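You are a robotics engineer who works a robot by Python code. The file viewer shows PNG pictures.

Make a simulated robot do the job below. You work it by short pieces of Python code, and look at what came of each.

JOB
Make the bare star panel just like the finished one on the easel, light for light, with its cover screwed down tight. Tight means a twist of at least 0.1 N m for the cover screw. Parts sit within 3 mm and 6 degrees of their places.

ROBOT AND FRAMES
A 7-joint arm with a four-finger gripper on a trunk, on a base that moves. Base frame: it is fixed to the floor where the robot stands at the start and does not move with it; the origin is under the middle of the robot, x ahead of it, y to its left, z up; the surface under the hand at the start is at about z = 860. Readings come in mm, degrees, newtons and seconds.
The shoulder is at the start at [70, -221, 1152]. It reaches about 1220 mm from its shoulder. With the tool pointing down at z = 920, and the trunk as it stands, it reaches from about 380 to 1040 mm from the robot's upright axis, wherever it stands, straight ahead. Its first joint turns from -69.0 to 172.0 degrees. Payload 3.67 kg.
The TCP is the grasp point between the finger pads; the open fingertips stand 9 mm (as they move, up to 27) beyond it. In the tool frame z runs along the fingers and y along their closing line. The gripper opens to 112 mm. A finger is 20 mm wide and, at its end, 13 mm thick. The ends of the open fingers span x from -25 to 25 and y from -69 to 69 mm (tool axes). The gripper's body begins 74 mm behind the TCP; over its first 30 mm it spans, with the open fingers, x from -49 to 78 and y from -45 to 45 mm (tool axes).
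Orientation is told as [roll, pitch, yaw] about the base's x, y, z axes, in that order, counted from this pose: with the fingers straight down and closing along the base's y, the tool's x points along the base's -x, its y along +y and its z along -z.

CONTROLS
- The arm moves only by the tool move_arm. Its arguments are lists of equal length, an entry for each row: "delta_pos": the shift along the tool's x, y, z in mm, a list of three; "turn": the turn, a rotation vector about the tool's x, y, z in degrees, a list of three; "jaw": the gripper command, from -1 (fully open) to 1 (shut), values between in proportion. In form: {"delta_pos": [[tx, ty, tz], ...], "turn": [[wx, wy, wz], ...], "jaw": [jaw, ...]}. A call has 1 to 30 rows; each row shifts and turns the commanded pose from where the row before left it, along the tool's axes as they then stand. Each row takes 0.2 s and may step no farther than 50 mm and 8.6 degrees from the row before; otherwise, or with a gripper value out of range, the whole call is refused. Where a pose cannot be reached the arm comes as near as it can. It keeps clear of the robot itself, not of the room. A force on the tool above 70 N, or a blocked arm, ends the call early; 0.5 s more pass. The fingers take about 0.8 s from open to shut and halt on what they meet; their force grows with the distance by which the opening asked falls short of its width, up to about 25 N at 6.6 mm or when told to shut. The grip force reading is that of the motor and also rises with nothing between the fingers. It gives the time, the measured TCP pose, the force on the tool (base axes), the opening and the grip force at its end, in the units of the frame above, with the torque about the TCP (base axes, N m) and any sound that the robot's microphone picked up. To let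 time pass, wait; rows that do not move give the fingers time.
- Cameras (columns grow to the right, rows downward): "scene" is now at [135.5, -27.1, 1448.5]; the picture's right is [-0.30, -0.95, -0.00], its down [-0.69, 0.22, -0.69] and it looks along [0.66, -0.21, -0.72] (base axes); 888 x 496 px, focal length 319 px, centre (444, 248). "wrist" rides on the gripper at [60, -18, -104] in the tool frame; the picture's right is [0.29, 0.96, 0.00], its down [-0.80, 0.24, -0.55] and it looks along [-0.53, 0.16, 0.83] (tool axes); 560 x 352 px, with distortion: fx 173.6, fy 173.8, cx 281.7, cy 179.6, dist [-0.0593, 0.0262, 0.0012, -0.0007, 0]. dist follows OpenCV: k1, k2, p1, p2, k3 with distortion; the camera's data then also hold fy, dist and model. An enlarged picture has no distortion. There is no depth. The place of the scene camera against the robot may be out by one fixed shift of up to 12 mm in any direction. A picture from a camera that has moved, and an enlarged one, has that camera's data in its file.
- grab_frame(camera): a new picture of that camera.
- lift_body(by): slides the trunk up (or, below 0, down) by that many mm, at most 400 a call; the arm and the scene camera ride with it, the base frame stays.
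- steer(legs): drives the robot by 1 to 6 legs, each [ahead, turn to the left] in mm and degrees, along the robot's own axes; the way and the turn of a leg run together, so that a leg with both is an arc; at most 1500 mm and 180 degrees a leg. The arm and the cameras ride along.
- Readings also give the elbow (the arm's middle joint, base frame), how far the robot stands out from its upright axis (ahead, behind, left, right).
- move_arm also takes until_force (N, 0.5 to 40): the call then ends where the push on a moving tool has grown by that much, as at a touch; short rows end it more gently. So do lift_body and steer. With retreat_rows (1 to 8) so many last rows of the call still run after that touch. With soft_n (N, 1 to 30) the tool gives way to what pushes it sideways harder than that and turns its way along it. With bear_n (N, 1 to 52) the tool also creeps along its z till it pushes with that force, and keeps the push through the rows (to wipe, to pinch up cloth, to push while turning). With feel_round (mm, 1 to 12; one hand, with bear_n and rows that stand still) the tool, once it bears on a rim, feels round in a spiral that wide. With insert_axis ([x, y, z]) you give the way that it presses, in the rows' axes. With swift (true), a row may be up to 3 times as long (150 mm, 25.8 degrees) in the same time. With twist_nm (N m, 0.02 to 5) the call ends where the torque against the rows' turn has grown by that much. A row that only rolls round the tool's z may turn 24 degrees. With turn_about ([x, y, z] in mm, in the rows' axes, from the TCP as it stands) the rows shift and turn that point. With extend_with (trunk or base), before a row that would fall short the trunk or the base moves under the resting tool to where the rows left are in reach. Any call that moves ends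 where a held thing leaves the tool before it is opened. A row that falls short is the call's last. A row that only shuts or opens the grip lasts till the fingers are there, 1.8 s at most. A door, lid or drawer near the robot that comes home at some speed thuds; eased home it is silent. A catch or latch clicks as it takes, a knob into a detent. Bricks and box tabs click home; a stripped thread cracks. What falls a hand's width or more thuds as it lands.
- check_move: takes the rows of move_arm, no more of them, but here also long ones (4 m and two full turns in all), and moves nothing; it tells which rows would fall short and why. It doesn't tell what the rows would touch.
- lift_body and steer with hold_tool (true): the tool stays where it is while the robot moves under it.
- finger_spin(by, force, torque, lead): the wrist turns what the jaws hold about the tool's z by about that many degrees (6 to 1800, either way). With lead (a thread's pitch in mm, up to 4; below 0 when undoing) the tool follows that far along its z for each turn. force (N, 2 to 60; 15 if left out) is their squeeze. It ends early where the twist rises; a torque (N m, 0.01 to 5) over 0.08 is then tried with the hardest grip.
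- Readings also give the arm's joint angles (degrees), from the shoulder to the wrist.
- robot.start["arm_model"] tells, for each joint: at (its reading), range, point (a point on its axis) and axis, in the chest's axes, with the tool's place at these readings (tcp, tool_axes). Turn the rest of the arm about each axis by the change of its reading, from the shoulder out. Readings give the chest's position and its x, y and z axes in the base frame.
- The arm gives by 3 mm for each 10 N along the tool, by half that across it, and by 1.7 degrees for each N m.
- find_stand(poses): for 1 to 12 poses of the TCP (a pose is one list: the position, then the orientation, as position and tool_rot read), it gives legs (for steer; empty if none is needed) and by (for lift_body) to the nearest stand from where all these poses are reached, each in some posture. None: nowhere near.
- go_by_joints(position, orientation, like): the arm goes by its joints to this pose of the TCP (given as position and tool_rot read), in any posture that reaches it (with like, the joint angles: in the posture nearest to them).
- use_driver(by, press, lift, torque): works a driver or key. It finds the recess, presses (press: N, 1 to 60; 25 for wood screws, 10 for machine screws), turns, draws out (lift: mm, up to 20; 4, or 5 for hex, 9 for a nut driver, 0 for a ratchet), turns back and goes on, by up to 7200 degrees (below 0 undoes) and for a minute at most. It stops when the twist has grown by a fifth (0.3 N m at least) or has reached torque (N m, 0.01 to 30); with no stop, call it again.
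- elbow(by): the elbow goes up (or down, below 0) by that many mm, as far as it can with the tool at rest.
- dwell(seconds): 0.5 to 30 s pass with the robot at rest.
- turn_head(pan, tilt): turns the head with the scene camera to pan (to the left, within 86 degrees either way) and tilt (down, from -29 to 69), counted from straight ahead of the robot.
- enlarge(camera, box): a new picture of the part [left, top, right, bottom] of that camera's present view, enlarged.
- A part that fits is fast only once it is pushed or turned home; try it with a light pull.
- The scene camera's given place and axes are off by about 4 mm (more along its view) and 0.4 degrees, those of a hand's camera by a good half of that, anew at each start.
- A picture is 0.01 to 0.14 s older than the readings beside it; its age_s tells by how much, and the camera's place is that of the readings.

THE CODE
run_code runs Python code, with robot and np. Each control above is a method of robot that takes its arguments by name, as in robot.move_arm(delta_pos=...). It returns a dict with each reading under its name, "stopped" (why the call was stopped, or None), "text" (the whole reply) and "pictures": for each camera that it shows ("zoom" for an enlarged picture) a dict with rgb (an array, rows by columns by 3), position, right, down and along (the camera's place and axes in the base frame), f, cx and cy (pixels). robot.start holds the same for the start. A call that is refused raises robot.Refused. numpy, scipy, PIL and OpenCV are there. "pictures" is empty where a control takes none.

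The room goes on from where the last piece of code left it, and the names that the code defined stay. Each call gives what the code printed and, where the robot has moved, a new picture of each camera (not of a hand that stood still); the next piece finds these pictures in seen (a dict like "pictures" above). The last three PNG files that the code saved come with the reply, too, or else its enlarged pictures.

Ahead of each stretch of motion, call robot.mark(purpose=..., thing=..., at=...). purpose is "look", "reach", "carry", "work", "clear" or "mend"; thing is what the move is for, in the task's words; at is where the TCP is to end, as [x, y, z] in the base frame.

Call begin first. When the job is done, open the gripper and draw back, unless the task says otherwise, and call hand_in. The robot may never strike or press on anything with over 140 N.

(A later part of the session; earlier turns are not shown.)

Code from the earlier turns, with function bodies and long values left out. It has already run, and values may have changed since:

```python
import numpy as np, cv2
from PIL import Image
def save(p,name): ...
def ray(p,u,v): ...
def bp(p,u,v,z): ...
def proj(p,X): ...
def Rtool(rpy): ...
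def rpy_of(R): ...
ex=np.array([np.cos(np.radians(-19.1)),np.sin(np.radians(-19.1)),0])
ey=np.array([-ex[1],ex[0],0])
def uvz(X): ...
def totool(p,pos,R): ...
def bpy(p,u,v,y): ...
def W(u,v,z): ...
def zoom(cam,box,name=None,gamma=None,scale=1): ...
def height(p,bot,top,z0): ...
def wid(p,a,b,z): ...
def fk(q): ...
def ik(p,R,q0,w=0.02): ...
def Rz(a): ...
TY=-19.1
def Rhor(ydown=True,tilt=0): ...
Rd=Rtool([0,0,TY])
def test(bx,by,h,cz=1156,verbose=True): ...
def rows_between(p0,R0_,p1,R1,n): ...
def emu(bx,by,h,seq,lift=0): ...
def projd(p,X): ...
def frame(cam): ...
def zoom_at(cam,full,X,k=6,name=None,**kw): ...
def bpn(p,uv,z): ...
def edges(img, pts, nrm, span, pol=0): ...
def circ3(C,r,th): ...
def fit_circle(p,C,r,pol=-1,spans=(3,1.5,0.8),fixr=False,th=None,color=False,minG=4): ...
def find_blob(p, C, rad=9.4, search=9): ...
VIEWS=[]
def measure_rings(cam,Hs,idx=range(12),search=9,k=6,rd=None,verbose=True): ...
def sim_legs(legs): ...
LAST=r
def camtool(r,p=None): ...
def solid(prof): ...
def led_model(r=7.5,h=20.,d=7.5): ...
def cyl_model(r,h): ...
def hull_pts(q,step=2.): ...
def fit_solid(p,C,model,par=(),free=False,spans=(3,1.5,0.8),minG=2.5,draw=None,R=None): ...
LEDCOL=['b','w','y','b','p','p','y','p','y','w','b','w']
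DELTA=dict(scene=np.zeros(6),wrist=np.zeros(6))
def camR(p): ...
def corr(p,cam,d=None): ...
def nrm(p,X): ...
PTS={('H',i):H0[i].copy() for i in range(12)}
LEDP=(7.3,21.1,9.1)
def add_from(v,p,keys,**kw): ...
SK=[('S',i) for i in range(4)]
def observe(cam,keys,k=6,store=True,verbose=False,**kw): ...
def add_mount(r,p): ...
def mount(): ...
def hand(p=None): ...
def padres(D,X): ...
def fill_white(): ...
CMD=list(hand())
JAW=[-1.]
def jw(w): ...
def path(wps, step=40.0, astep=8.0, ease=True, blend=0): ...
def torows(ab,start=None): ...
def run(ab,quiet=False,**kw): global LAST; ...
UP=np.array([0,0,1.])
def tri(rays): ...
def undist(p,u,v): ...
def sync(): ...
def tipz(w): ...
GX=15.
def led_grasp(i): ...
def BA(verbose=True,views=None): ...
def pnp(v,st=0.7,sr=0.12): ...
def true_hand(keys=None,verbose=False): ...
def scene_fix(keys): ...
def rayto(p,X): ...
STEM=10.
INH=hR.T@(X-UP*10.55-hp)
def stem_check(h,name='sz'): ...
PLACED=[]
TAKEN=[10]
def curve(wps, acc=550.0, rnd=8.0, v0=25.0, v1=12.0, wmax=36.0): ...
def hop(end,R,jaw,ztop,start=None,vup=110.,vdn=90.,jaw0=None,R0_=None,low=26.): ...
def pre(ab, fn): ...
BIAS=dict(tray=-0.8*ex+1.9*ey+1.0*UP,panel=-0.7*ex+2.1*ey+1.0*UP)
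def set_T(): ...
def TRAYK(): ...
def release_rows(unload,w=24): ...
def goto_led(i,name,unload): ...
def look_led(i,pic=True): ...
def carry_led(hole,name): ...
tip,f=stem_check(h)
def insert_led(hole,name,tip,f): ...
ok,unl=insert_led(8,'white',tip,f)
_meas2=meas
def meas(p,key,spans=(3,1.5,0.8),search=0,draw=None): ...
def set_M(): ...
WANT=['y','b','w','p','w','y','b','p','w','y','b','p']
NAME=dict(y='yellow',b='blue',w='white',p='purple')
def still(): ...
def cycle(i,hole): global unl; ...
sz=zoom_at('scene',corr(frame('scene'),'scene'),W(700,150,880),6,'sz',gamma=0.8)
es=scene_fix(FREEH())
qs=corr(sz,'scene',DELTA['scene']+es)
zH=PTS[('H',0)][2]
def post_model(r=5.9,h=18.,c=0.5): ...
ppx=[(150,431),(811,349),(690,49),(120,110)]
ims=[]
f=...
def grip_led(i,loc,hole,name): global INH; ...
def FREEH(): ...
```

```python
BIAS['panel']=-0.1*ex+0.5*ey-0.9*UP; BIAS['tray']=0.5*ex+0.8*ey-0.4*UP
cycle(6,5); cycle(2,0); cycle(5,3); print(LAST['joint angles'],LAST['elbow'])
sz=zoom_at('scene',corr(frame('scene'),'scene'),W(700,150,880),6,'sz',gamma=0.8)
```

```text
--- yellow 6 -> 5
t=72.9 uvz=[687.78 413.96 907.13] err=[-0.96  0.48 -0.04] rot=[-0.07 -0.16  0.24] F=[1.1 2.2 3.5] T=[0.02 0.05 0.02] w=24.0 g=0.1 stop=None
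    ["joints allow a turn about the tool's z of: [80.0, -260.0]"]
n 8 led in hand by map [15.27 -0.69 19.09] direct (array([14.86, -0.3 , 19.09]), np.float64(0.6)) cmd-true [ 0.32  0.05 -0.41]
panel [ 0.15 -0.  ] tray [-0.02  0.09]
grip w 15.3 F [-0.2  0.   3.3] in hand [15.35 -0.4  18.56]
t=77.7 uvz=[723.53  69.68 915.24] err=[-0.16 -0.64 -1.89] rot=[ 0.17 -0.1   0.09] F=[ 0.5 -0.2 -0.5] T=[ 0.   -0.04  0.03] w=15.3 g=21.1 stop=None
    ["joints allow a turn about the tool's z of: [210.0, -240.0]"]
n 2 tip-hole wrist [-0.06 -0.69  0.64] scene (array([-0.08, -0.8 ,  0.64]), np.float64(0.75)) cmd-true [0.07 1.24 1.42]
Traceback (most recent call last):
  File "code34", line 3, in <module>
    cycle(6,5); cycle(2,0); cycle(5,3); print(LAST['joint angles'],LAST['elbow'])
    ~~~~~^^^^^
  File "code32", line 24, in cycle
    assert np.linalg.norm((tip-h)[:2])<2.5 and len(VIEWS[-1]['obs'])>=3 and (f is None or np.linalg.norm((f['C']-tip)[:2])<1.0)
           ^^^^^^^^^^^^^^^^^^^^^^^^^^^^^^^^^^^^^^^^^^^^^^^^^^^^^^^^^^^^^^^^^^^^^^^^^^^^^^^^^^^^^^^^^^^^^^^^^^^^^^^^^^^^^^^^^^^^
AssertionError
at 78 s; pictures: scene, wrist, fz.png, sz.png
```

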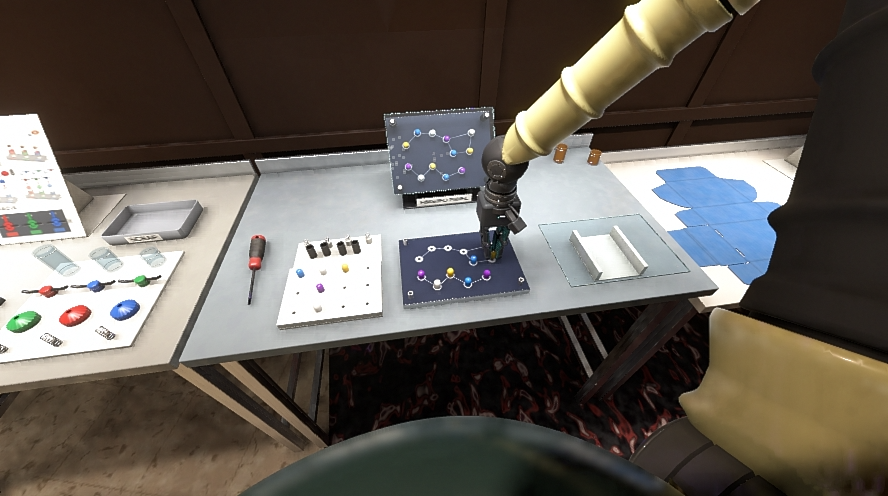

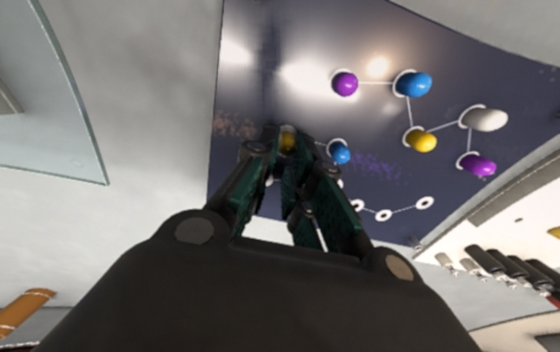

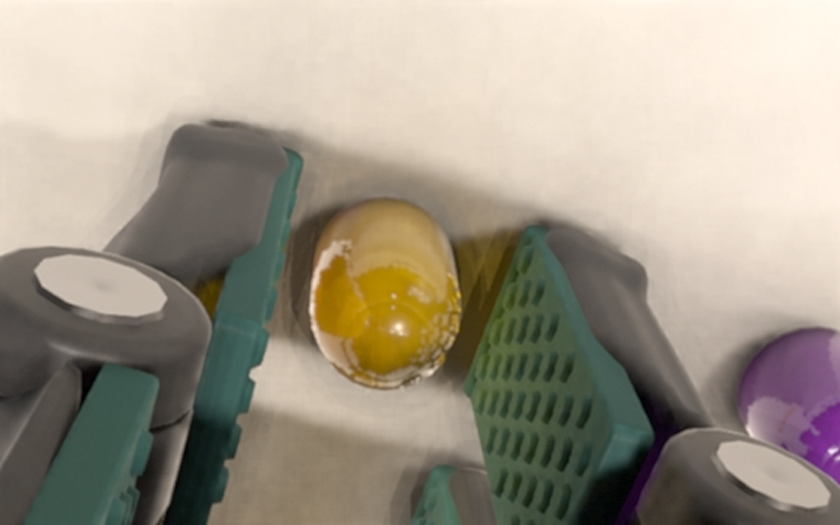

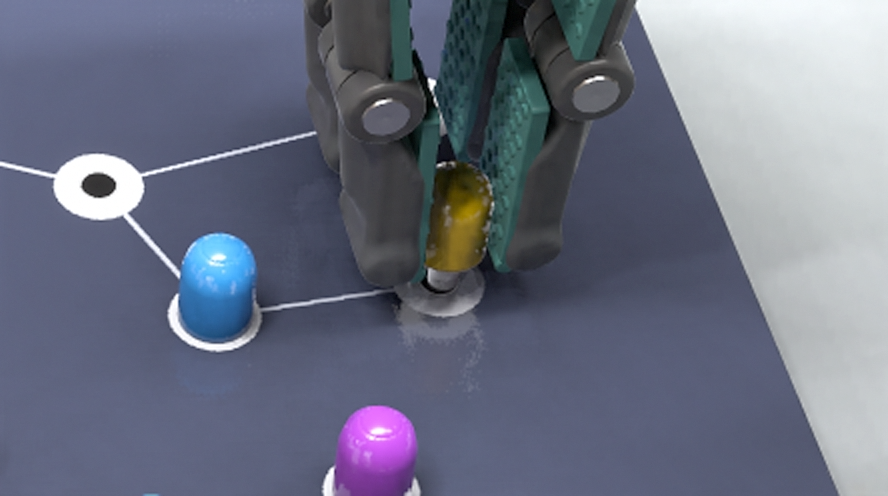

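```python
h=PTS[('H',5)]; tip,f=stem_check(h)
ok,unl=insert_led(5,'yellow',tip,f); assert ok
def led_grasp(i):
    L=PTS[('L',i)]; t=L+GX*ex; t[2]=L[2]+20.9; return t
def grip_led(i,loc,hole,name):
    global INH
    c=Rd@np.array([0,(loc[1]+0.1)*0.7,0])
    if abs(loc[1]+0.1)<0.6: c=np.zeros(3)
    p=CMD[0]+c
    rows=([(p,Rd,jw(19))] if c.any() else [])+[(p,Rd,jw(6))]
    r=run(rows,quiet=True)
    hp,hR,ew=true_hand(TRAYK()+FREEH()); l=hR.T@(PTS[('L',i)]-hp)
    INH=np.array([l[0]+0.15,-0.1,l[2]+10.55]); print('grip w',r['gripper_width'],'F',uvz(r['wrist_force']).round(1),'in hand',l.round(2))
    assert 13.5<r['gripper_width']<16.5
    TAKEN.append(i)
def carry_led(hole,name):
    h=PTS[('H',hole)]; t=h+UP*3.5-Rd@(INH+[0,0,STEM])
    robot.mark(purpose='carry',thing=name+' light',at=[float(x) for x in h-Rd@INH])
    s=CMD[0]; ab=pre([(s+UP*3,Rd,JAW[0])],lambda:curve(hop(t+BIAS['panel'],Rd,JAW[0],s[2]+44,low=30,vup=100,vdn=80),v0=35))
    r=run(ab); assert r['stopped'] is None and r['gripper_width']>13
    return h
def cycle(i,hole):
    global unl
    assert LEDCOL[i]==WANT[hole] and i not in TAKEN and hole not in PLACED
    name=NAME[WANT[hole]]; print('---',name,i,'->',hole)
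    r=goto_led(i,name,unl); assert r['stopped'] is None
    hp,hR,loc=look_led(i); assert still() and abs(loc[1])<3 and abs(loc[0]-15)<3 and 18.5<loc[2]<23.5
    BIAS['tray']=0.5*BIAS['tray']+0.5*(CMD[0]-hp)
    grip_led(i,loc,hole,name); h=carry_led(hole,name); tip,f=stem_check(h)
    assert np.linalg.norm((tip-h)[:2])<2.5 and (len(VIEWS[-1]['obs'])>=3 or f) and (f is None or np.linalg.norm((f['C']-tip)[:2])<1.0)
    BIAS['panel']=BIAS['panel']-0.5*(tip-h-UP*3.5)
    ok,unl=insert_led(hole,name,tip,f); assert ok
BIAS['panel']=0.0*ex+0.7*ey+0.3*UP; BIAS['tray']=0.4*ex+0.4*ey+0.2*UP
cycle(2,0); cycle(5,3); print(LAST['joint angles'],LAST['elbow'])
sz=zoom_at('scene',corr(frame('scene'),'scene'),W(700,150,880),6,'sz',gamma=0.8)
```

```text
n 2 tip-hole wrist [-0.06 -0.69  0.64] scene (array([-0.07, -0.8 ,  0.64]), np.float64(0.75)) cmd-true [0.07 1.23 1.42]
t=79.9 uvz=[722.92  70.18 906.51] err=[-0.84 -0.89  4.63] rot=[-0.07 -0.05  0.23] F=[-1.2 -1.8  7.5] T=[-0.07  0.1   0.02] w=15.3 g=20.9 stop=None
    ["joints allow a turn about the tool's z of: [210.0, -240.0]", 'heard: snap']
base-hole [-0.31 -0.33  0.26] cmd-true [ 0.29  1.5  -3.41]
--- yellow 2 -> 0
t=83.6 uvz=[739.52 413.43 908.01] err=[ 0.83  0.05 -1.51] rot=[0.11 0.   0.13] F=[ 0.6 -1.1 -0.7] T=[0.01 0.   0.01] w=24.0 g=0.0 stop=None
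    ["joints allow a turn about the tool's z of: [100.0, -260.0]"]
n 8 led in hand by map [16.47 -0.33 20.88] direct (array([16.52, -0.4 , 20.88]), np.float64(0.59)) cmd-true [-1.08  0.04  0.23]
panel [0.11 0.09] tray [0.02 0.05]
grip w 15.4 F [-0.2 -0.4  0.5] in hand [16.17 -0.26 20.68]
t=86.6 uvz=[752.14 242.66 921.52] err=[ 0.53 -0.13  0.58] rot=[0.06 0.08 0.18] F=[0.7 0.  0.4] T=[0.   0.02 0.02] w=15.4 g=20.5 stop=None
    ["joints allow a turn about the tool's z of: [170.0, -250.0]"]
n 3 tip-hole wrist [-0.15  0.62  3.84] scene (array([-0.03,  0.63,  3.84]), np.float64(0.85)) cmd-true [ 0.07  0.08 -0.  ]
t=88.9 uvz=[751.63 241.93 907.71] err=[-0.07 -0.25  5.2 ] rot=[0.1  0.1  0.06] F=[-0.6  0.9 10.7] T=[-0.02  0.15  0.01] w=15.4 g=20.1 stop=None
    ["joints allow a turn about the tool's z of: [170.0, -250.0]", 'heard: snap']
base-hole [-0.08 -0.15  0.16] cmd-true [ 0.09  0.25 -4.76]
--- purple 5 -> 3
t=92.1 uvz=[686.48 462.77 909.84] err=[-1.17 -0.17  0.3 ] rot=[-0.14 -0.09  0.18] F=[-0.5 -0.8 -0.6] T=[ 0.03 -0.01  0.03] w=24.0 g=0.1 stop=None
    ["joints allow a turn about the tool's z of: [70.0, -260.0]"]
n 7 led in hand by map [14.64 -0.99 22.02] direct (array([14.71, -0.69, 22.02]), np.float64(0.6)) cmd-true [ 0.06 -0.85 -0.93]
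panel [0.15 0.02] tray [ 0.01 -0.02]
grip w 15.2 F [-0.2 -0.5  0.3] in hand [14.94  0.1  22.02]
t=96.1 uvz=[759.75 130.28 923.86] err=[ 0.63 -2.16  1.76] rot=[-0.   -0.08  0.08] F=[ 0.4 -0.4 -1.1] T=[ 0.    0.   -0.01] w=15.2 g=20.4 stop=None
    ["joints allow a turn about the tool's z of: [190.0, -240.0]"]
n 3 tip-hole wrist [ 1.31 -1.93  4.69] scene (array([ 1.55, -1.73,  4.69]), np.float64(0.75)) cmd-true [-1.17  2.3  -1.08]
t=98.4 uvz=[758.31 132.45 908.71] err=[ 0.61 -1.82  5.9 ] rot=[-0.2   0.01  0.28] F=[ 1.7 -4.8 12.5] T=[-0.08  0.12  0.09] w=15.2 g=20.6 stop=None
    ["joints allow a turn about the tool's z of: [190.0, -240.0]", 'heard: snap']
base-hole [-0.38  0.13 -0.26] cmd-true [-0.97  1.91 -5.41]
[139.9, 24.2, 16.7, 118.8, -53.9, -37.3, 54.0] [494.6, -273.9, 1493.4]
at 98 s; pictures: scene, wrist, fz.png, sz.png
```

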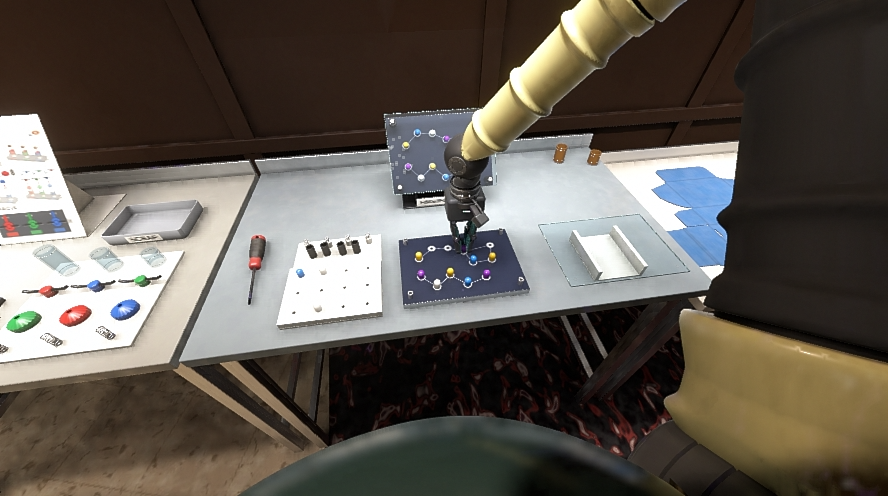

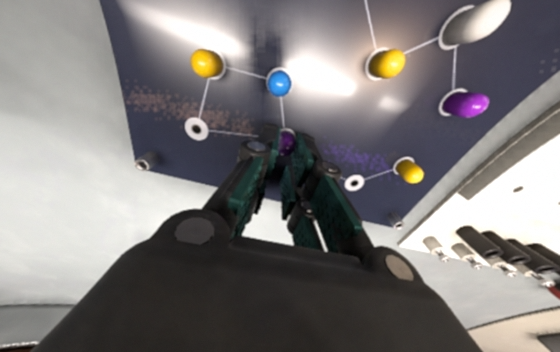

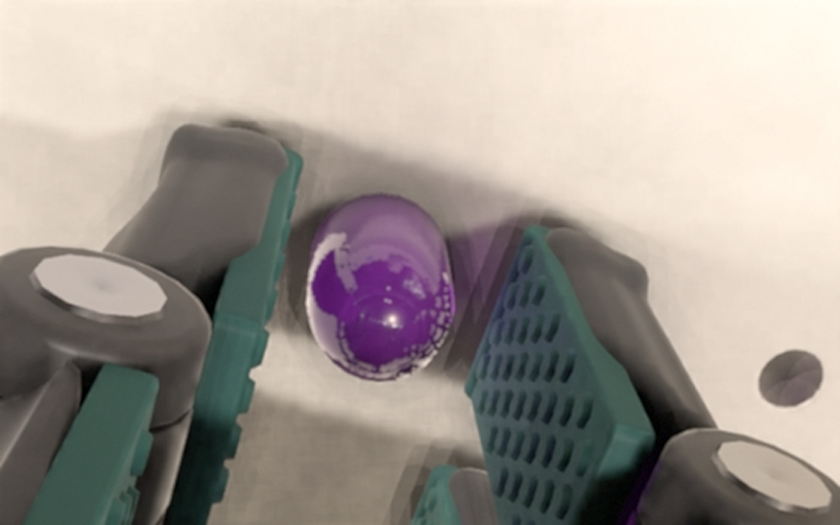

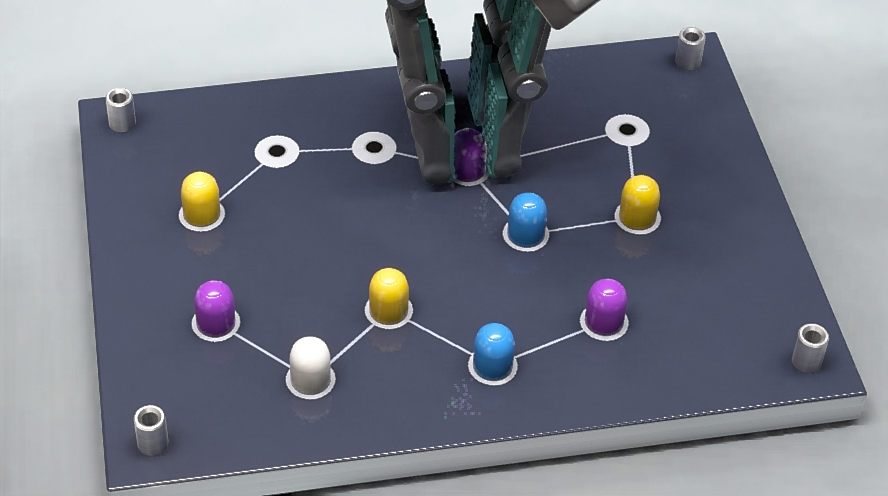

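```python
_meas3=meas
def meas(p,key,spans=(3,1.5,0.8),search=0,draw=None):
    if key[0]=='G':
        C=PTS[key]; az=np.arctan2(*(p['position']-C)[[1,0]])
        f=fit_circle(p,C,9.2,pol=-1,spans=(1.8,1,.6),fixr=True,th=az+np.linspace(-1.75,1.75,60)); return f if f and f['inl']>0.7 else None
    return _meas3(p,key,spans,search,draw)
for i in range(12): PTS[('G',i)]=PTS[('H',i)].copy()
def FREEH(): return [('H',i) for i in range(12) if i not in PLACED]+[('G',i) for i in PLACED]
v,dev=observe('wrist',FREEH(),store=False); q,e,rms=pnp(v); print(list(v['obs']),rms,e)
v,dev=observe('scene',FREEH(),store=False); print({k:uvz(d)[:2].round(2) for k,d in dev.items()})
def still():
    v,dev=observe('scene',FREEH()+TRAYK(),store=False)
    a=[d for k,d in dev.items() if k[0] in 'HG'];b=[d for k,d in dev.items() if k[0] in 'LT']
    a=np.median(a,0);b=np.median(b,0) if b else a; print('panel',uvz(a)[:2].round(2),'tray',uvz(b)[:2].round(2)); return max(np.abs(a).max(),np.abs(b).max())<0.5
def release_rows(unload,w=21):
    p=CMD[0]+UP*unload; return [(p,CMD[1],JAW[0]),(p+UP*0.3,CMD[1],jw(w))]
assert rms<0.1
BIAS['panel']=-0.3*ex+1.3*ey-0.1*UP; BIAS['tray']=0.0*ex-0.3*ey-0.4*UP
cycle(9,4); cycle(1,2)
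```

```text
[('H', 1), ('H', 4), ('G', 8), ('G', 9), ('G', 7), ('G', 6), ('G', 0)] 0.02744607975773924 [ 0.034 -0.125  0.548 -0.047 -0.072  0.025]
{('H', 1): array([0.13, 0.13]), ('H', 2): array([0.18, 0.16]), ('H', 4): array([0.18, 0.13]), ('G', 10): array([0.16, 0.14]), ('G', 8): array([0.18, 0.13]), ('G', 11): array([0.15, 0.13]), ('G', 9): array([0.17, 0.16]), ('G', 7): array([0.18, 0.13]), ('G', 6): array([0.13, 0.17]), ('G', 5): array([0.19, 0.14]), ('G', 0): array([0.16, 0.13])}
--- white 9 -> 4
t=102.3 uvz=[637.26 461.69 908.78] err=[-0.69 -0.42 -0.14] rot=[-0.13 -0.23  0.14] F=[ 0.  -0.3 -0.5] T=[ 0.01 -0.02  0.  ] w=23.9 g=0.0 stop=None
    ["joints allow a turn about the tool's z of: [50.0, -270.0]"]
n 7 led in hand by map [14.86  0.4  19.96] direct (array([14.38,  0.49, 19.96]), np.float64(0.62)) cmd-true [0.22 0.04 0.48]
panel [0.12 0.1 ] tray [0.01 0.07]
grip w 15.2 F [ 0.3  1.2 -0.3] in hand [14.51  0.43 19.72]
t=106.3 uvz=[771.02  62.07 919.26] err=[ 0.31 -1.31 -0.33] rot=[ 0.05 -0.25  0.15] F=[ 0.2 -0.5 -0.7] T=[0.01 0.03 0.01] w=15.2 g=20.4 stop=None
    ["joints allow a turn about the tool's z of: [210.0, -230.0]"]
n 2 tip-hole wrist [-0.38 -0.74  2.24] scene (array([ 0.17, -1.23,  2.24]), np.float64(0.8)) cmd-true [0.22 1.97 1.11]
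t=108.5 uvz=[770.71  62.39 906.57] err=[-0.1  -1.97  3.83] rot=[-0.23 -0.06  0.13] F=[-0.7 -4.  12.7] T=[-0.11  0.19  0.05] w=15.2 g=20.1 stop=None
    ["joints allow a turn about the tool's z of: [210.0, -230.0]", 'heard: snap']
base-hole [ 0.04  0.02 -0.11] cmd-true [-0.22  2.1  -3.33]
--- white 1 -> 2
t=112.7 uvz=[737.09 462.31 908.86] err=[-1.03 -0.59 -0.5 ] rot=[-0.14 -0.02  0.06] F=[-0.2 -0.2  0.3] T=[-0.    0.01 -0.01] w=23.8 g=0.1 stop=None
    ["joints allow a turn about the tool's z of: [80.0, -260.0]"]
n 6 led in hand by map [13.38  1.62 20.8 ] direct (array([13.51,  1.75, 20.8 ]), np.float64(0.61)) cmd-true [1.73 1.41 0.14]
panel [ 0.14 -0.04] tray [ 0.07 -0.09]
grip w 15.3 F [-0.3 -0.3  0.7] in hand [13.81 -0.11 21.16]
t=116.4 uvz=[776.29 170.27 920.72] err=[ 0.72  0.42 -0.92] rot=[-0.13 -0.07 -0.01] F=[-0.2  0.2 -0.4] T=[ 0.01 -0.03 -0.01] w=14.5 g=19.9 stop=None
    ["joints allow a turn about the tool's z of: [180.0, -240.0]"]
n 7 tip-hole wrist [0.66 2.   3.09] scene None cmd-true [-0.72 -0.42  0.92]
t=118.7 uvz=[774.24 167.51 908.1 ] err=[-0.67 -0.34  4.15] rot=[ 0.07 -0.09  0.01] F=[0.7 2.6 7.9] T=[ 0.08  0.06 -0.06] w=14.5 g=19.6 stop=None
    ["joints allow a turn about the tool's z of: [190.0, -240.0]", 'heard: snap']
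base-hole [-0.5  -0.37 -0.28] cmd-true [-0.17  0.05 -3.43]
at 119 s; pictures: scene, wrist, fz.png, sz.png
```

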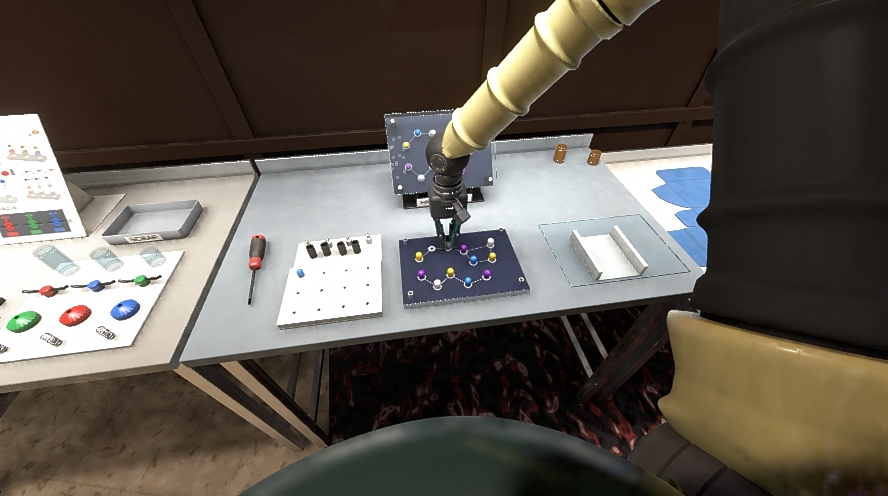

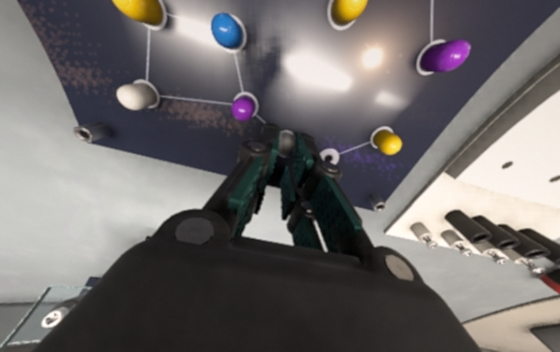

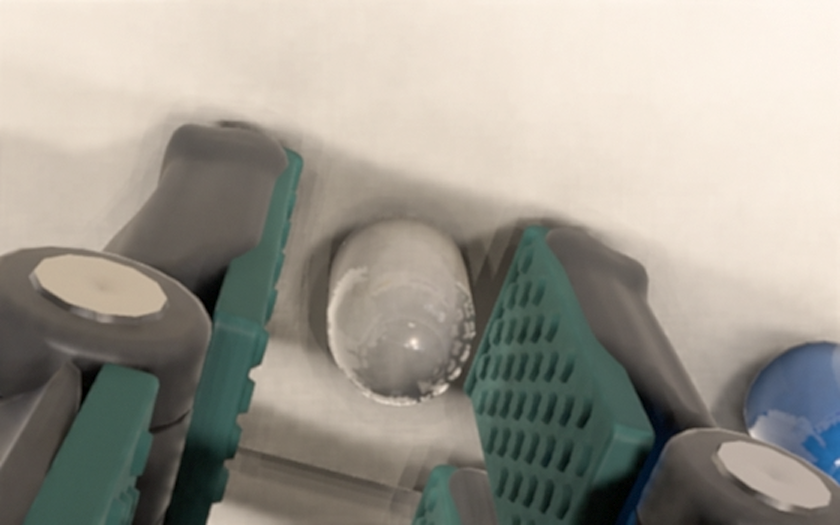

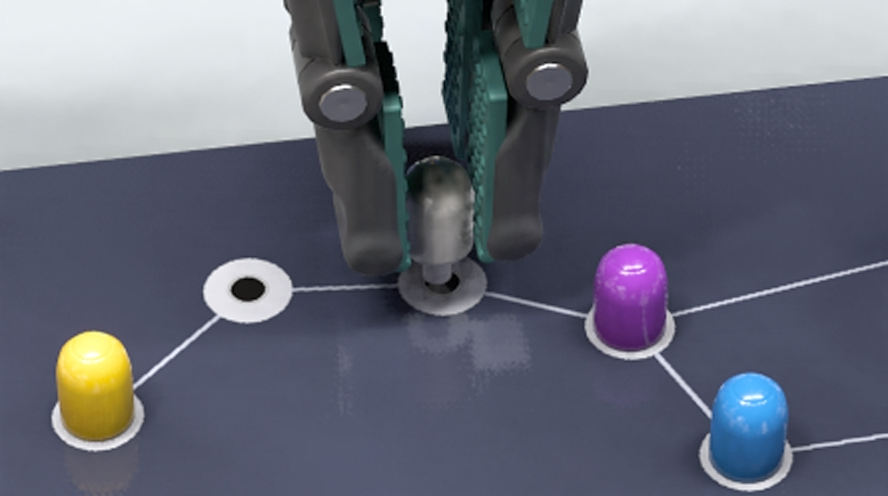

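```python
BIAS['panel']=-0.4*ex-0.2*ey+0.7*UP; BIAS['tray']=0.8*ex+0.0*ey+0.1*UP
cycle(0,1)
es=scene_fix(FREEH()); fs=corr(frame('scene'),'scene')
kz=zoom_at('scene',fs,W(810,435,885),9,'kz',gamma=0.8)
sz=zoom_at('scene',fs,W(700,150,880),6,'sz',gamma=0.8)
```

```text
--- blue 0 -> 1
t=122.4 uvz=[736.97 512.49 909.59] err=[-1.54 -0.57  0.17] rot=[-0.24  0.11  0.01] F=[ 0.  -0.6 -0.3] T=[ 0.03 -0.02  0.  ] w=24.0 g=0.1 stop=None
    ["joints allow a turn about the tool's z of: [70.0, -260.0]"]
n 6 led in hand by map [14.68  1.04 21.  ] direct (array([14.73,  0.99, 21.  ]), np.float64(0.76)) cmd-true [1.07 0.94 0.03]
panel [0.19 0.21] tray [0.04 0.16]
grip w 15.6 F [-0.3  0.1  1.2] in hand [14.85  0.22 20.97]
t=126.5 uvz=[781.05 205.41 921.79] err=[ 0.92 -2.66  0.18] rot=[-0.15  0.04  0.  ] F=[ 0.2 -0.  -0.5] T=[0.02 0.02 0.  ] w=15.6 g=19.4 stop=None
    ["joints allow a turn about the tool's z of: [180.0, -240.0]"]
n 6 tip-hole wrist [ 0.49 -2.97  4.39] scene (array([ 0.22, -3.09,  4.39]), np.float64(0.65)) cmd-true [-0.92  2.66 -0.18]
Traceback (most recent call last):
  File "code37", line 3, in <module>
    cycle(0,1)
    ~~~~~^^^^^
  File "code35", line 31, in cycle
    assert np.linalg.norm((tip-h)[:2])<2.5 and (len(VIEWS[-1]['obs'])>=3 or f) and (f is None or np.linalg.norm((f['C']-tip)[:2])<1.0)
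           ^^^^^^^^^^^^^^^^^^^^^^^^^^^^^^^^^^^^^^^^^^^^^^^^^^^^^^^^^^^^^^^^^^^^^^^^^^^^^^^^^^^^^^^^^^^^^^^^^^^^^^^^^^^^^^^^^^^^^^^^^^^
AssertionError
at 126 s; pictures: scene, wrist, fz.png, sz.png
```

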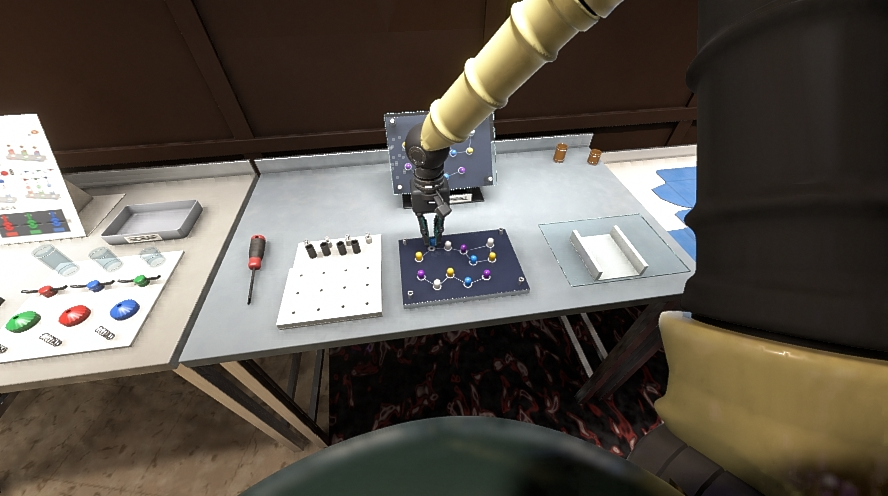

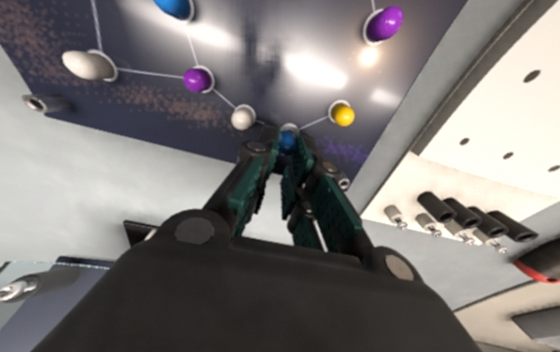

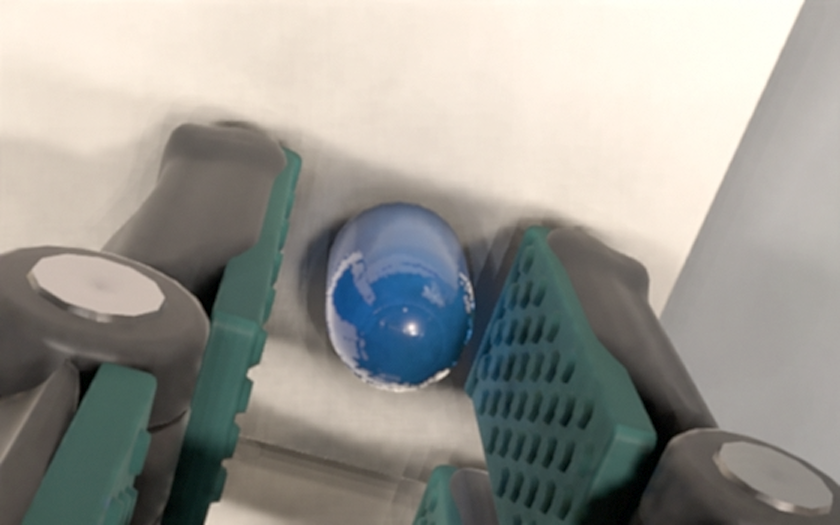

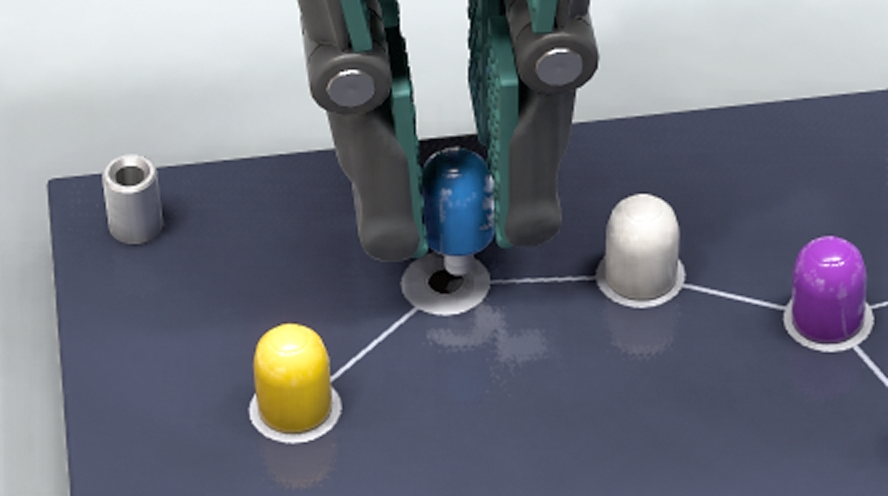

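```python
h=PTS[('H',1)]; p0=CMD[0].copy(); d=-0.3*ex+2.5*ey
r=run([(p0+d*0.8-UP*0.8,Rd,JAW[0]),(p0+d-UP*2,Rd,JAW[0])]); tip,f=stem_check(h)
assert np.linalg.norm((tip-h)[:2])<1.5
ok,unl=insert_led(1,'blue',tip,f); print(ok)
es=scene_fix(FREEH()); fs=corr(frame('scene'),'scene')
kz=zoom_at('scene',fs,W(810,435,885),9,'kz',gamma=0.8)
sz=zoom_at('scene',fs,W(700,150,880),6,'sz',gamma=0.8)
```

```text
t=127.3 uvz=[780.8  209.01 918.6 ] err=[ 0.97 -1.56 -1.02] rot=[-0.22  0.11  0.06] F=[0.1 0.1 0.5] T=[-0.02  0.03 -0.02] w=15.6 g=19.0 stop=None
    ["joints allow a turn about the tool's z of: [180.0, -240.0]"]
n 6 tip-hole wrist [0.19 0.56 1.21] scene (array([0.67, 0.23, 1.21]), np.float64(1.0)) cmd-true [-0.97  1.56  1.02]
t=129.5 uvz=[780.28 209.42 907.64] err=[ 0.88 -0.76  3.84] rot=[-0.26  0.25  0.19] F=[-1.1 -2.2  8.7] T=[-0.13  0.21  0.07] w=15.6 g=19.6 stop=None
    ["joints allow a turn about the tool's z of: [180.0, -240.0]", 'heard: snap']
base-hole [-0.29 -0.08  0.11] cmd-true [-0.94  1.79 -3.67]
True
at 130 s; pictures: scene, wrist, kz.png, sz.png
```

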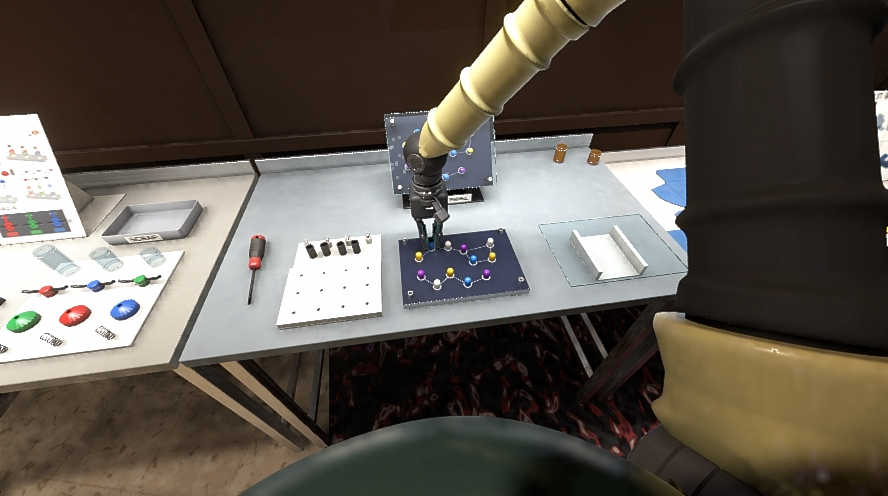

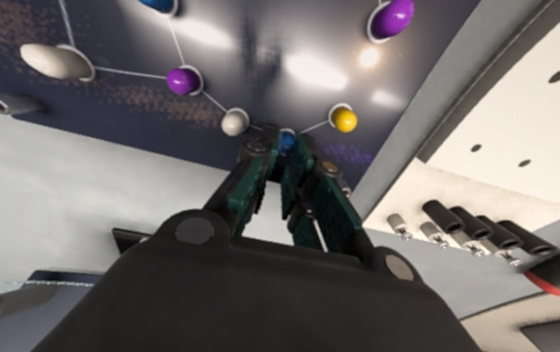

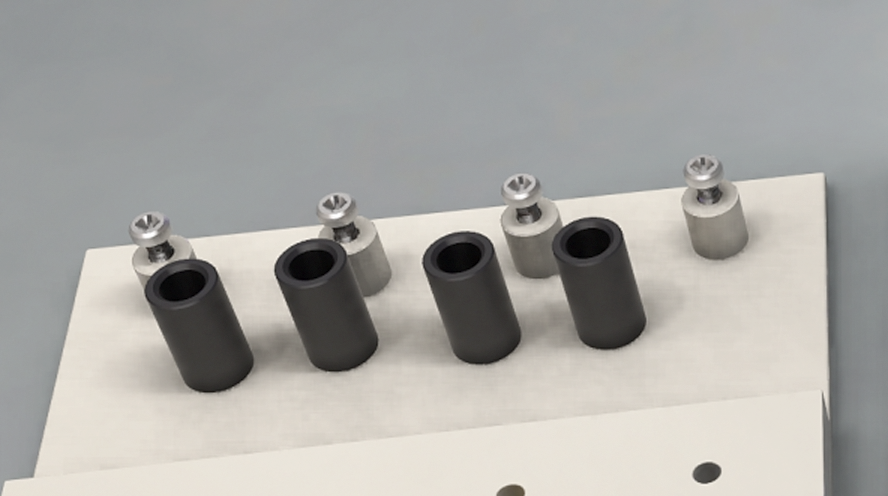

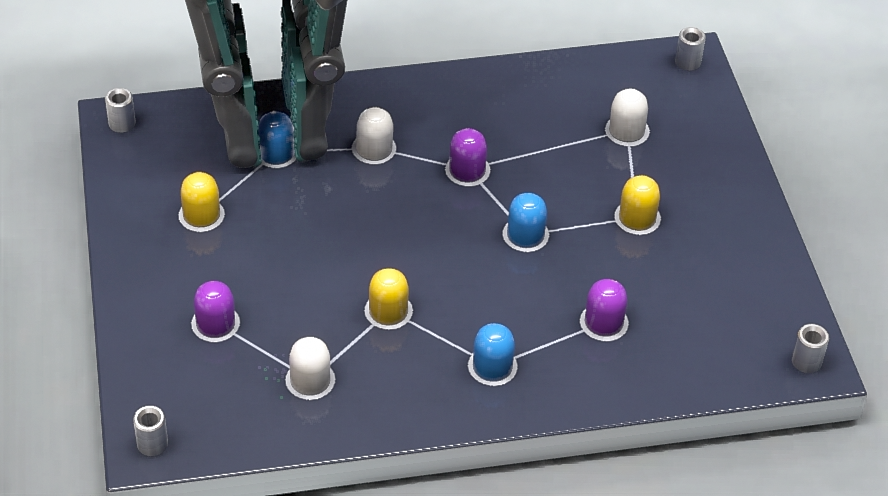

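```python
zH=PTS[('H',0)][2]; zB=PTS[('S',0)][2]-16.55
ims=[]; qs0=corr(sz,'scene',DELTA['scene']+es)
def post_model(r=5.65,h=15.,c=0.6): return solid([(r,-7.5),(r,h-7.5-c),(r-c,h-7.5)])
for i,uv in enumerate(ppx):
    C=bp(qs0,*uv,zH+7.5); p=zoom_at('scene',fs,C,12); q=corr(p,'scene',DELTA['scene']+es); d=p['rgb'].copy()
    f=fit_solid(q,C,lambda r,h:post_model(r,h),(5.65,15),free=True,draw=d,spans=(1.5,1,.6),minG=1.2); print(uvz(f['C']),f['par'],f['inl'],f['rms']); PTS[('P',i)]=f['C']
    top=f['C']+UP*(f['par'][1]-7.5)
    g=fit_circle(q,top,4.3,pol=1,spans=(.7,.5)); print('   inner',g and (uvz(g['C']),g['r'],g['inl']))
    c=proj(q,C).astype(int); ims.append(cv2.resize(d[c[1]-70:c[1]+70,c[0]-55:c[0]+55],None,fx=2,fy=2))
Image.fromarray(np.hstack(ims)).save('posts.png')
qk=corr(kz,'scene',DELTA['scene']+es)
f=fit_solid(qk,bp(qk,716,220,zB+8.5),lambda r,h:solid([(r,-8.5),(r,h-8.5)]),(7.7,17),free=True,spans=(1.2,.8,.5)); print('holder',uvz(f['C']),f['par'],f['inl'],'zB',zB)
hc=f['C']
kk=zoom_at('scene',fs,hc+UP*8,24,'kk',gamma=0.9); qq=corr(kk,'scene',DELTA['scene']+es)
for z in range(0,34,4): print(z,proj(qq,np.r_[hc[:2],zB+z]).round(0),end='; ')
v,dev=observe('wrist',FREEH()+TRAYK()+SK); qh,ew,rms=pnp(v); print(len(v['obs']),rms)
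fw=corr(frame('wrist'),'wrist'); wk=zoom_at('wrist',fw,hc+UP*8,6,'wk',scale=1.5); qw=corr(wk,'wrist',DELTA['wrist']+ew)
for z in range(0,34,4): print(z,(proj(qw,np.r_[hc[:2],zB+z])*1.5).round(0),end='; ')
```

```text
[626.765 269.538 883.406] [ 5.404 16.388] 0.5035971223021583 0.10813831487820165
   inner (array([626.67 , 269.335, 892.295]), np.float64(4.240932739485219), np.float64(1.0))
[628.694  24.941 883.406] [ 5.543 15.712] 0.6521739130434783 0.07449693254625997
   inner (array([628.705,  24.988, 891.618]), np.float64(4.260967077895623), np.float64(0.9))
[792.98   25.901 883.406] [ 5.612 14.629] 0.7983193277310925 0.08688148966353433
   inner (array([793.781,  25.647, 890.535]), np.float64(4.250668786894249), np.float64(0.6888888888888889))
[791.576 270.231 883.406] [ 5.684 14.196] 0.7933884297520661 0.07592702887251186
   inner (array([792.843, 270.273, 890.102]), np.float64(4.237745377786385), np.float64(0.8))
holder [823.626 363.341 872.565] [ 7.962 17.084] 0.8666666666666667 zB 864.0649988329936
0 [460. 321.]; 4 [456. 303.]; 8 [452. 286.]; 12 [448. 268.]; 16 [443. 250.]; 20 [439. 232.]; 24 [434. 213.]; 28 [430. 195.]; 32 [425. 177.]; 7 0.028788630172919463
0 [358. 169.]; 4 [374. 190.]; 8 [391. 213.]; 12 [408. 236.]; 16 [426. 260.]; 20 [444. 284.]; 24 [463. 310.]; 28 [483. 337.]; 32 [504. 364.];
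at 130 s; pictures: posts.png, kk.png, wk.png
```

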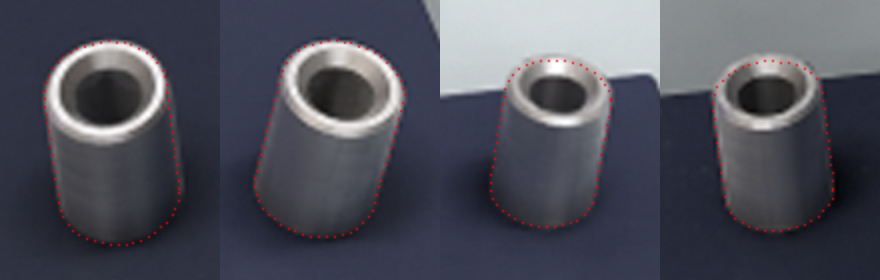

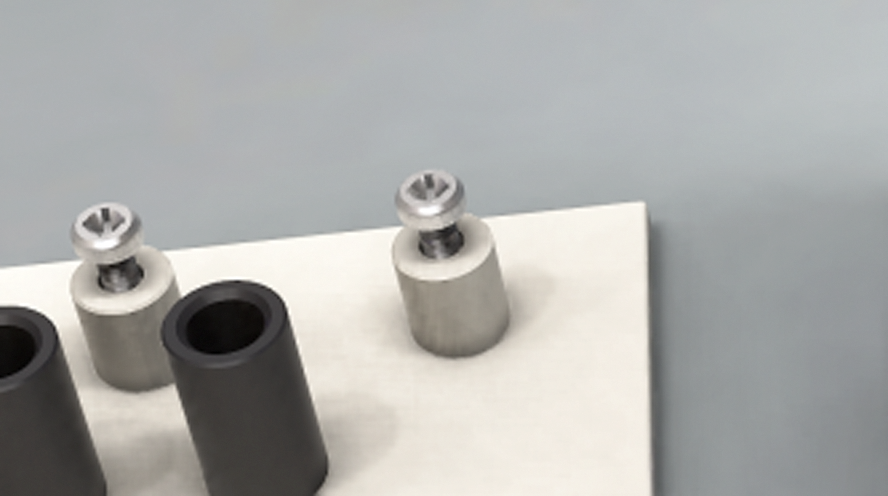

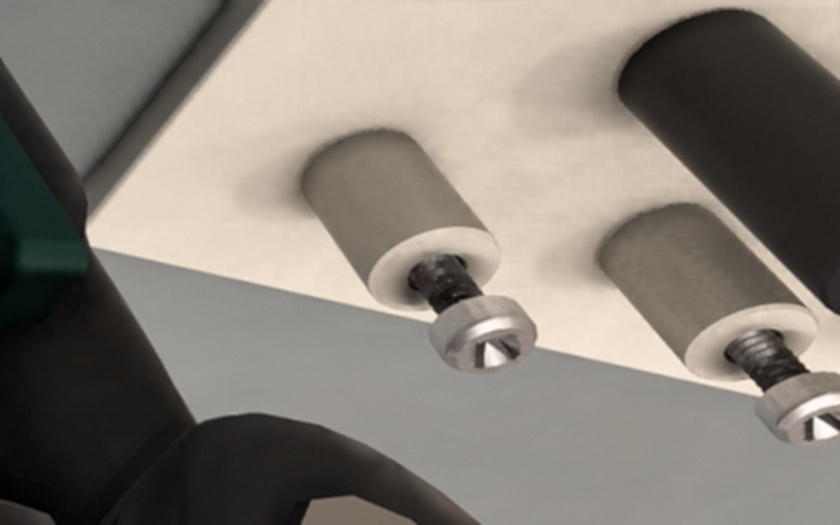

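```python
POSTH=16.
for i in range(4):
    C=np.r_[PTS[('P',i)][:2],zH+POSTH]; C[:2]=W(*[(627,269.3),(628.5,25.1),(792.4,26.3),(791,270.3)][i],0)[:2]
    p=zoom_at('scene',fs,C,12); q=corr(p,'scene',DELTA['scene']+es); g=fit_circle(q,C,4.25,pol=1,spans=(.7,.5),fixr=True); PTS[('P',i)]=g['C']; print(uvz(g['C']),g['inl'])
P_=np.array([PTS[('P',i)] for i in range(4)]); print([np.linalg.norm(P_[i]-P_[j]).round(2) for i,j in [(0,1),(1,2),(2,3),(3,0),(0,2),(1,3)]])
def head_model(r=6.,h=4.6): return solid([(r,-2.3),(r,h-2.3-1.5),(r-0.7,h-2.3-0.5),(r-1.6,h-2.3)])
gy=(PTS[('L',0)]-PTS[('L',3)])/3
for i in range(4):
    C=np.r_[(hc+gy*(3-i))[:2],zB+27.8]
    p=zoom_at('scene',fs,C,12); q=corr(p,'scene',DELTA['scene']+es); f=fit_solid(q,C,head_model,(6,4.6),spans=(1,.6))
    p2=zoom_at('wrist',fw,C,6); q2=corr(p2,'wrist',DELTA['wrist']+ew); f2=fit_solid(q2,C,head_model,(6,4.6),spans=(1.5,1,.6))
    X,res=tri([rayto(q,f['C']),rayto(q2,f2['C'])]); print(i,uvz(C),uvz(X),res,f['inl'],f2['inl']); PTS[('K',i)]=X
def clearance(c,yaw,gx,obst,w=26,wc=10):
    R=Rtool([0,0,TY+yaw]); o=c-R@np.array([gx,0,0]); m=99
    for X,rr in obst:
        l=R.T@(X-o)
        for x0,x1 in((5,25),(-25,-5)):
            dx=max(x0-l[0],0,l[0]-x1); dy=max(wc/2-abs(l[1]),0,abs(l[1])-(w/2+14)); m=min(m,np.hypot(dx,dy)-rr)
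    return m
for order in ([3,2,1,0],[0,1,2,3]):
  for n,i in enumerate(order):
    ob=[(PTS[('S',j)],9.35) for j in order[n+1:]]+[(PTS[('K',j)],6.) for j in range(4)]
    for gx in (15,0,-15):
        print(i,gx,' '.join(f"{y}:{clearance(PTS[('S',i)],y,gx,ob):.0f}" for y in range(-90,91,10)))
```

```text
[627.026 269.298 891.906] 1.0
[628.493  25.097 891.906] 0.9
[792.477  26.127 891.906] 0.7444444444444445
[790.968 270.23  891.906] 0.8444444444444444
[np.float64(244.21), np.float64(163.99), np.float64(244.11), np.float64(163.94), np.float64(294.12), np.float64(294.09)]
0 [822.759 513.412 891.865] [822.179 512.7   892.616] [0.33, 0.33] 0.3655913978494624 0.3888888888888889
1 [823.048 463.389 891.865] [823.37  463.141 892.5  ] [0.26, 0.26] 0.32967032967032966 0.4166666666666667
2 [823.337 413.365 891.865] [823.596 413.067 892.547] [0.27, 0.27] 0.37777777777777777 0.3761467889908257
3 [823.626 363.341 891.865] [823.783 362.967 892.524] [0.3, 0.3] 0.3595505617977528 0.37962962962962965
3 15 -90:-4 -80:-6 -70:-6 -60:-5 -50:-3 -40:-4 -30:-5 -20:-6 -10:-6 0:-6 10:-6 20:-6 30:-5 40:-9 50:-9 60:-9 70:-9 80:-9 90:-5
3 0 -90:-4 -80:-1 -70:-2 -60:-4 -50:-8 -40:-9 -30:-7 -20:-4 -10:-6 0:-2 10:-3 20:-4 30:-6 40:-9 50:-9 60:-5 70:-2 80:-6 90:-4
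3 -15 -90:-5 -80:-9 -70:-9 -60:-9 -50:-9 -40:-9 -30:-6 -20:-4 -10:-3 0:-2 10:-3 20:-4 30:-2 40:2 50:6 60:8 70:5 80:1 90:-4
2 15 -90:-1 -80:-5 -70:-6 -60:-6 -50:-6 -40:-6 -30:-4 -20:-4 -10:-6 0:-6 10:-6 20:-6 30:-5 40:-8 50:-9 60:-9 70:-9 80:-8 90:-7
2 0 -90:-3 -80:-6 -70:-6 -60:-4 -50:-6 -40:-5 -30:-1 -20:1 -10:1 0:-1 10:-4 20:-6 30:-6 40:-7 50:-3 60:0 70:0 80:-1 90:-3
2 -15 -90:-7 -80:-9 -70:-9 -60:-9 -50:-9 -40:-5 -30:-0 -20:1 -10:3 0:3 10:2 20:1 30:3 40:-1 50:-1 60:-0 70:-0 80:-1 90:-1
1 15 -90:-6 -80:-6 -70:-4 -60:-2 -50:-6 -40:-6 -30:-6 -20:-6 -10:-4 0:-4 10:-6 20:-6 30:-6 40:-9 50:-9 60:-9 70:-9 80:-9 90:-7
1 0 -90:-4 -80:-6 -70:-6 -60:-6 -50:-7 -40:-9 -30:-9 -20:-6 -10:-4 0:-3 10:-5 20:-6 30:-6 40:-9 50:-9 60:-7 70:-6 80:-3 90:-4
1 -15 -90:-7 -80:-7 -70:-9 -60:-9 -50:-9 -40:-9 -30:-8 -20:-4 -10:-4 0:-3 10:-3 20:-4 30:-4 40:-0 50:-1 60:-5 70:-6 80:-6 90:-6
0 15 -90:-4 -80:-5 -70:-2 -60:-2 -50:-3 -40:-3 -30:-4 -20:-6 -10:-6 0:-6 10:-6 20:-4 30:-4 40:-6 50:-6 60:-6 70:-6 80:-4 90:-3
0 0 -90:-5 -80:-3 -70:-1 -60:-1 -50:-3 -40:-5 -30:-6 -20:-6 -10:-5 0:-3 10:-1 20:1 30:0 40:-1 50:-3 60:-5 70:-6 80:-6 90:-5
0 -15 -90:-3 -80:-3 -70:-2 -60:-2 -50:-3 -40:-3 -30:2 -20:6 -10:10 0:12 10:13 20:12 30:13 40:14 50:12 60:10 70:6 80:2 90:-4
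0 15 -90:-7 -80:-7 -70:-9 -60:-9 -50:-9 -40:-9 -30:-8 -20:-6 -10:-6 0:-6 10:-6 20:-4 30:-4 40:-6 50:-6 60:-6 70:-6 80:-4 90:-3
0 0 -90:-5 -80:-3 -70:-2 -60:-4 -50:-7 -40:-9 -30:-9 -20:-6 -10:-5 0:-3 10:-3 20:-4 30:-6 40:-9 50:-9 60:-7 70:-6 80:-6 90:-5
0 -15 -90:-3 -80:-3 -70:-2 -60:-2 -50:-3 -40:-3 -30:-0 -20:-4 -10:-4 0:-3 10:-3 20:-4 30:-4 40:-9 50:-9 60:-9 70:-9 80:-9 90:-7
1 15 -90:-7 -80:-9 -70:-9 -60:-9 -50:-9 -40:-6 -30:-6 -20:-6 -10:-3 0:-4 10:-6 20:-6 30:-6 40:-4 50:-1 60:-5 70:-6 80:-6 90:-6
1 0 -90:-4 -80:-6 -70:-6 -60:-6 -50:-6 -40:-6 -30:-6 -20:-5 -10:-2 0:-3 10:-5 20:-6 30:-6 40:-7 50:-6 60:-6 70:-6 80:-3 90:-4
1 -15 -90:-6 -80:-6 -70:-4 -60:0 -50:4 -40:4 -30:2 -20:1 -10:3 0:3 10:2 20:0 30:-4 40:-8 50:-9 60:-9 70:-9 80:-8 90:-7
2 15 -90:-5 -80:-9 -70:-9 -60:-9 -50:-9 -40:-9 -30:-6 -20:-4 -10:-6 0:-6 10:-6 20:-6 30:-5 40:-1 50:-1 60:-0 70:-2 80:-5 90:-3
2 0 -90:-3 -80:-6 -70:-6 -60:-4 -50:-8 -40:-9 -30:-7 -20:-4 -10:-3 0:-1 10:-4 20:-6 30:-6 40:-9 50:-9 60:-5 70:-2 80:-1 90:-3
2 -15 -90:-3 -80:2 -70:7 -60:11 -50:7 -40:3 -30:-1 -20:-4 -10:-3 0:-2 10:-3 20:-4 30:-5 40:-9 50:-9 60:-9 70:-9 80:-9 90:-5
3 15 -90:-4 -80:-6 -70:-6 -60:-5 -50:-3 -40:-4 -30:-5 -20:-6 -10:-6 0:-6 10:-6 20:-6 30:-4 40:-4 50:-6 60:-6 70:-6 80:-6 90:-4
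3 0 -90:-4 -80:-1 -70:1 -60:3 -50:2 -40:1 -30:-1 -20:-4 -10:-6 0:-2 10:1 20:3 30:5 40:4 50:3 60:1 70:-2 80:-6 90:-4
3 -15 -90:-4 -80:1 -70:1 -60:2 -50:2 -40:1 -30:1 -20:5 -10:9 0:13 10:10 20:8 30:8 40:9 50:9 60:8 70:5 80:1 90:-4
at 130 s; pictures: 1651_zoom.png, 1652_zoom.png, 1653_zoom.png
```

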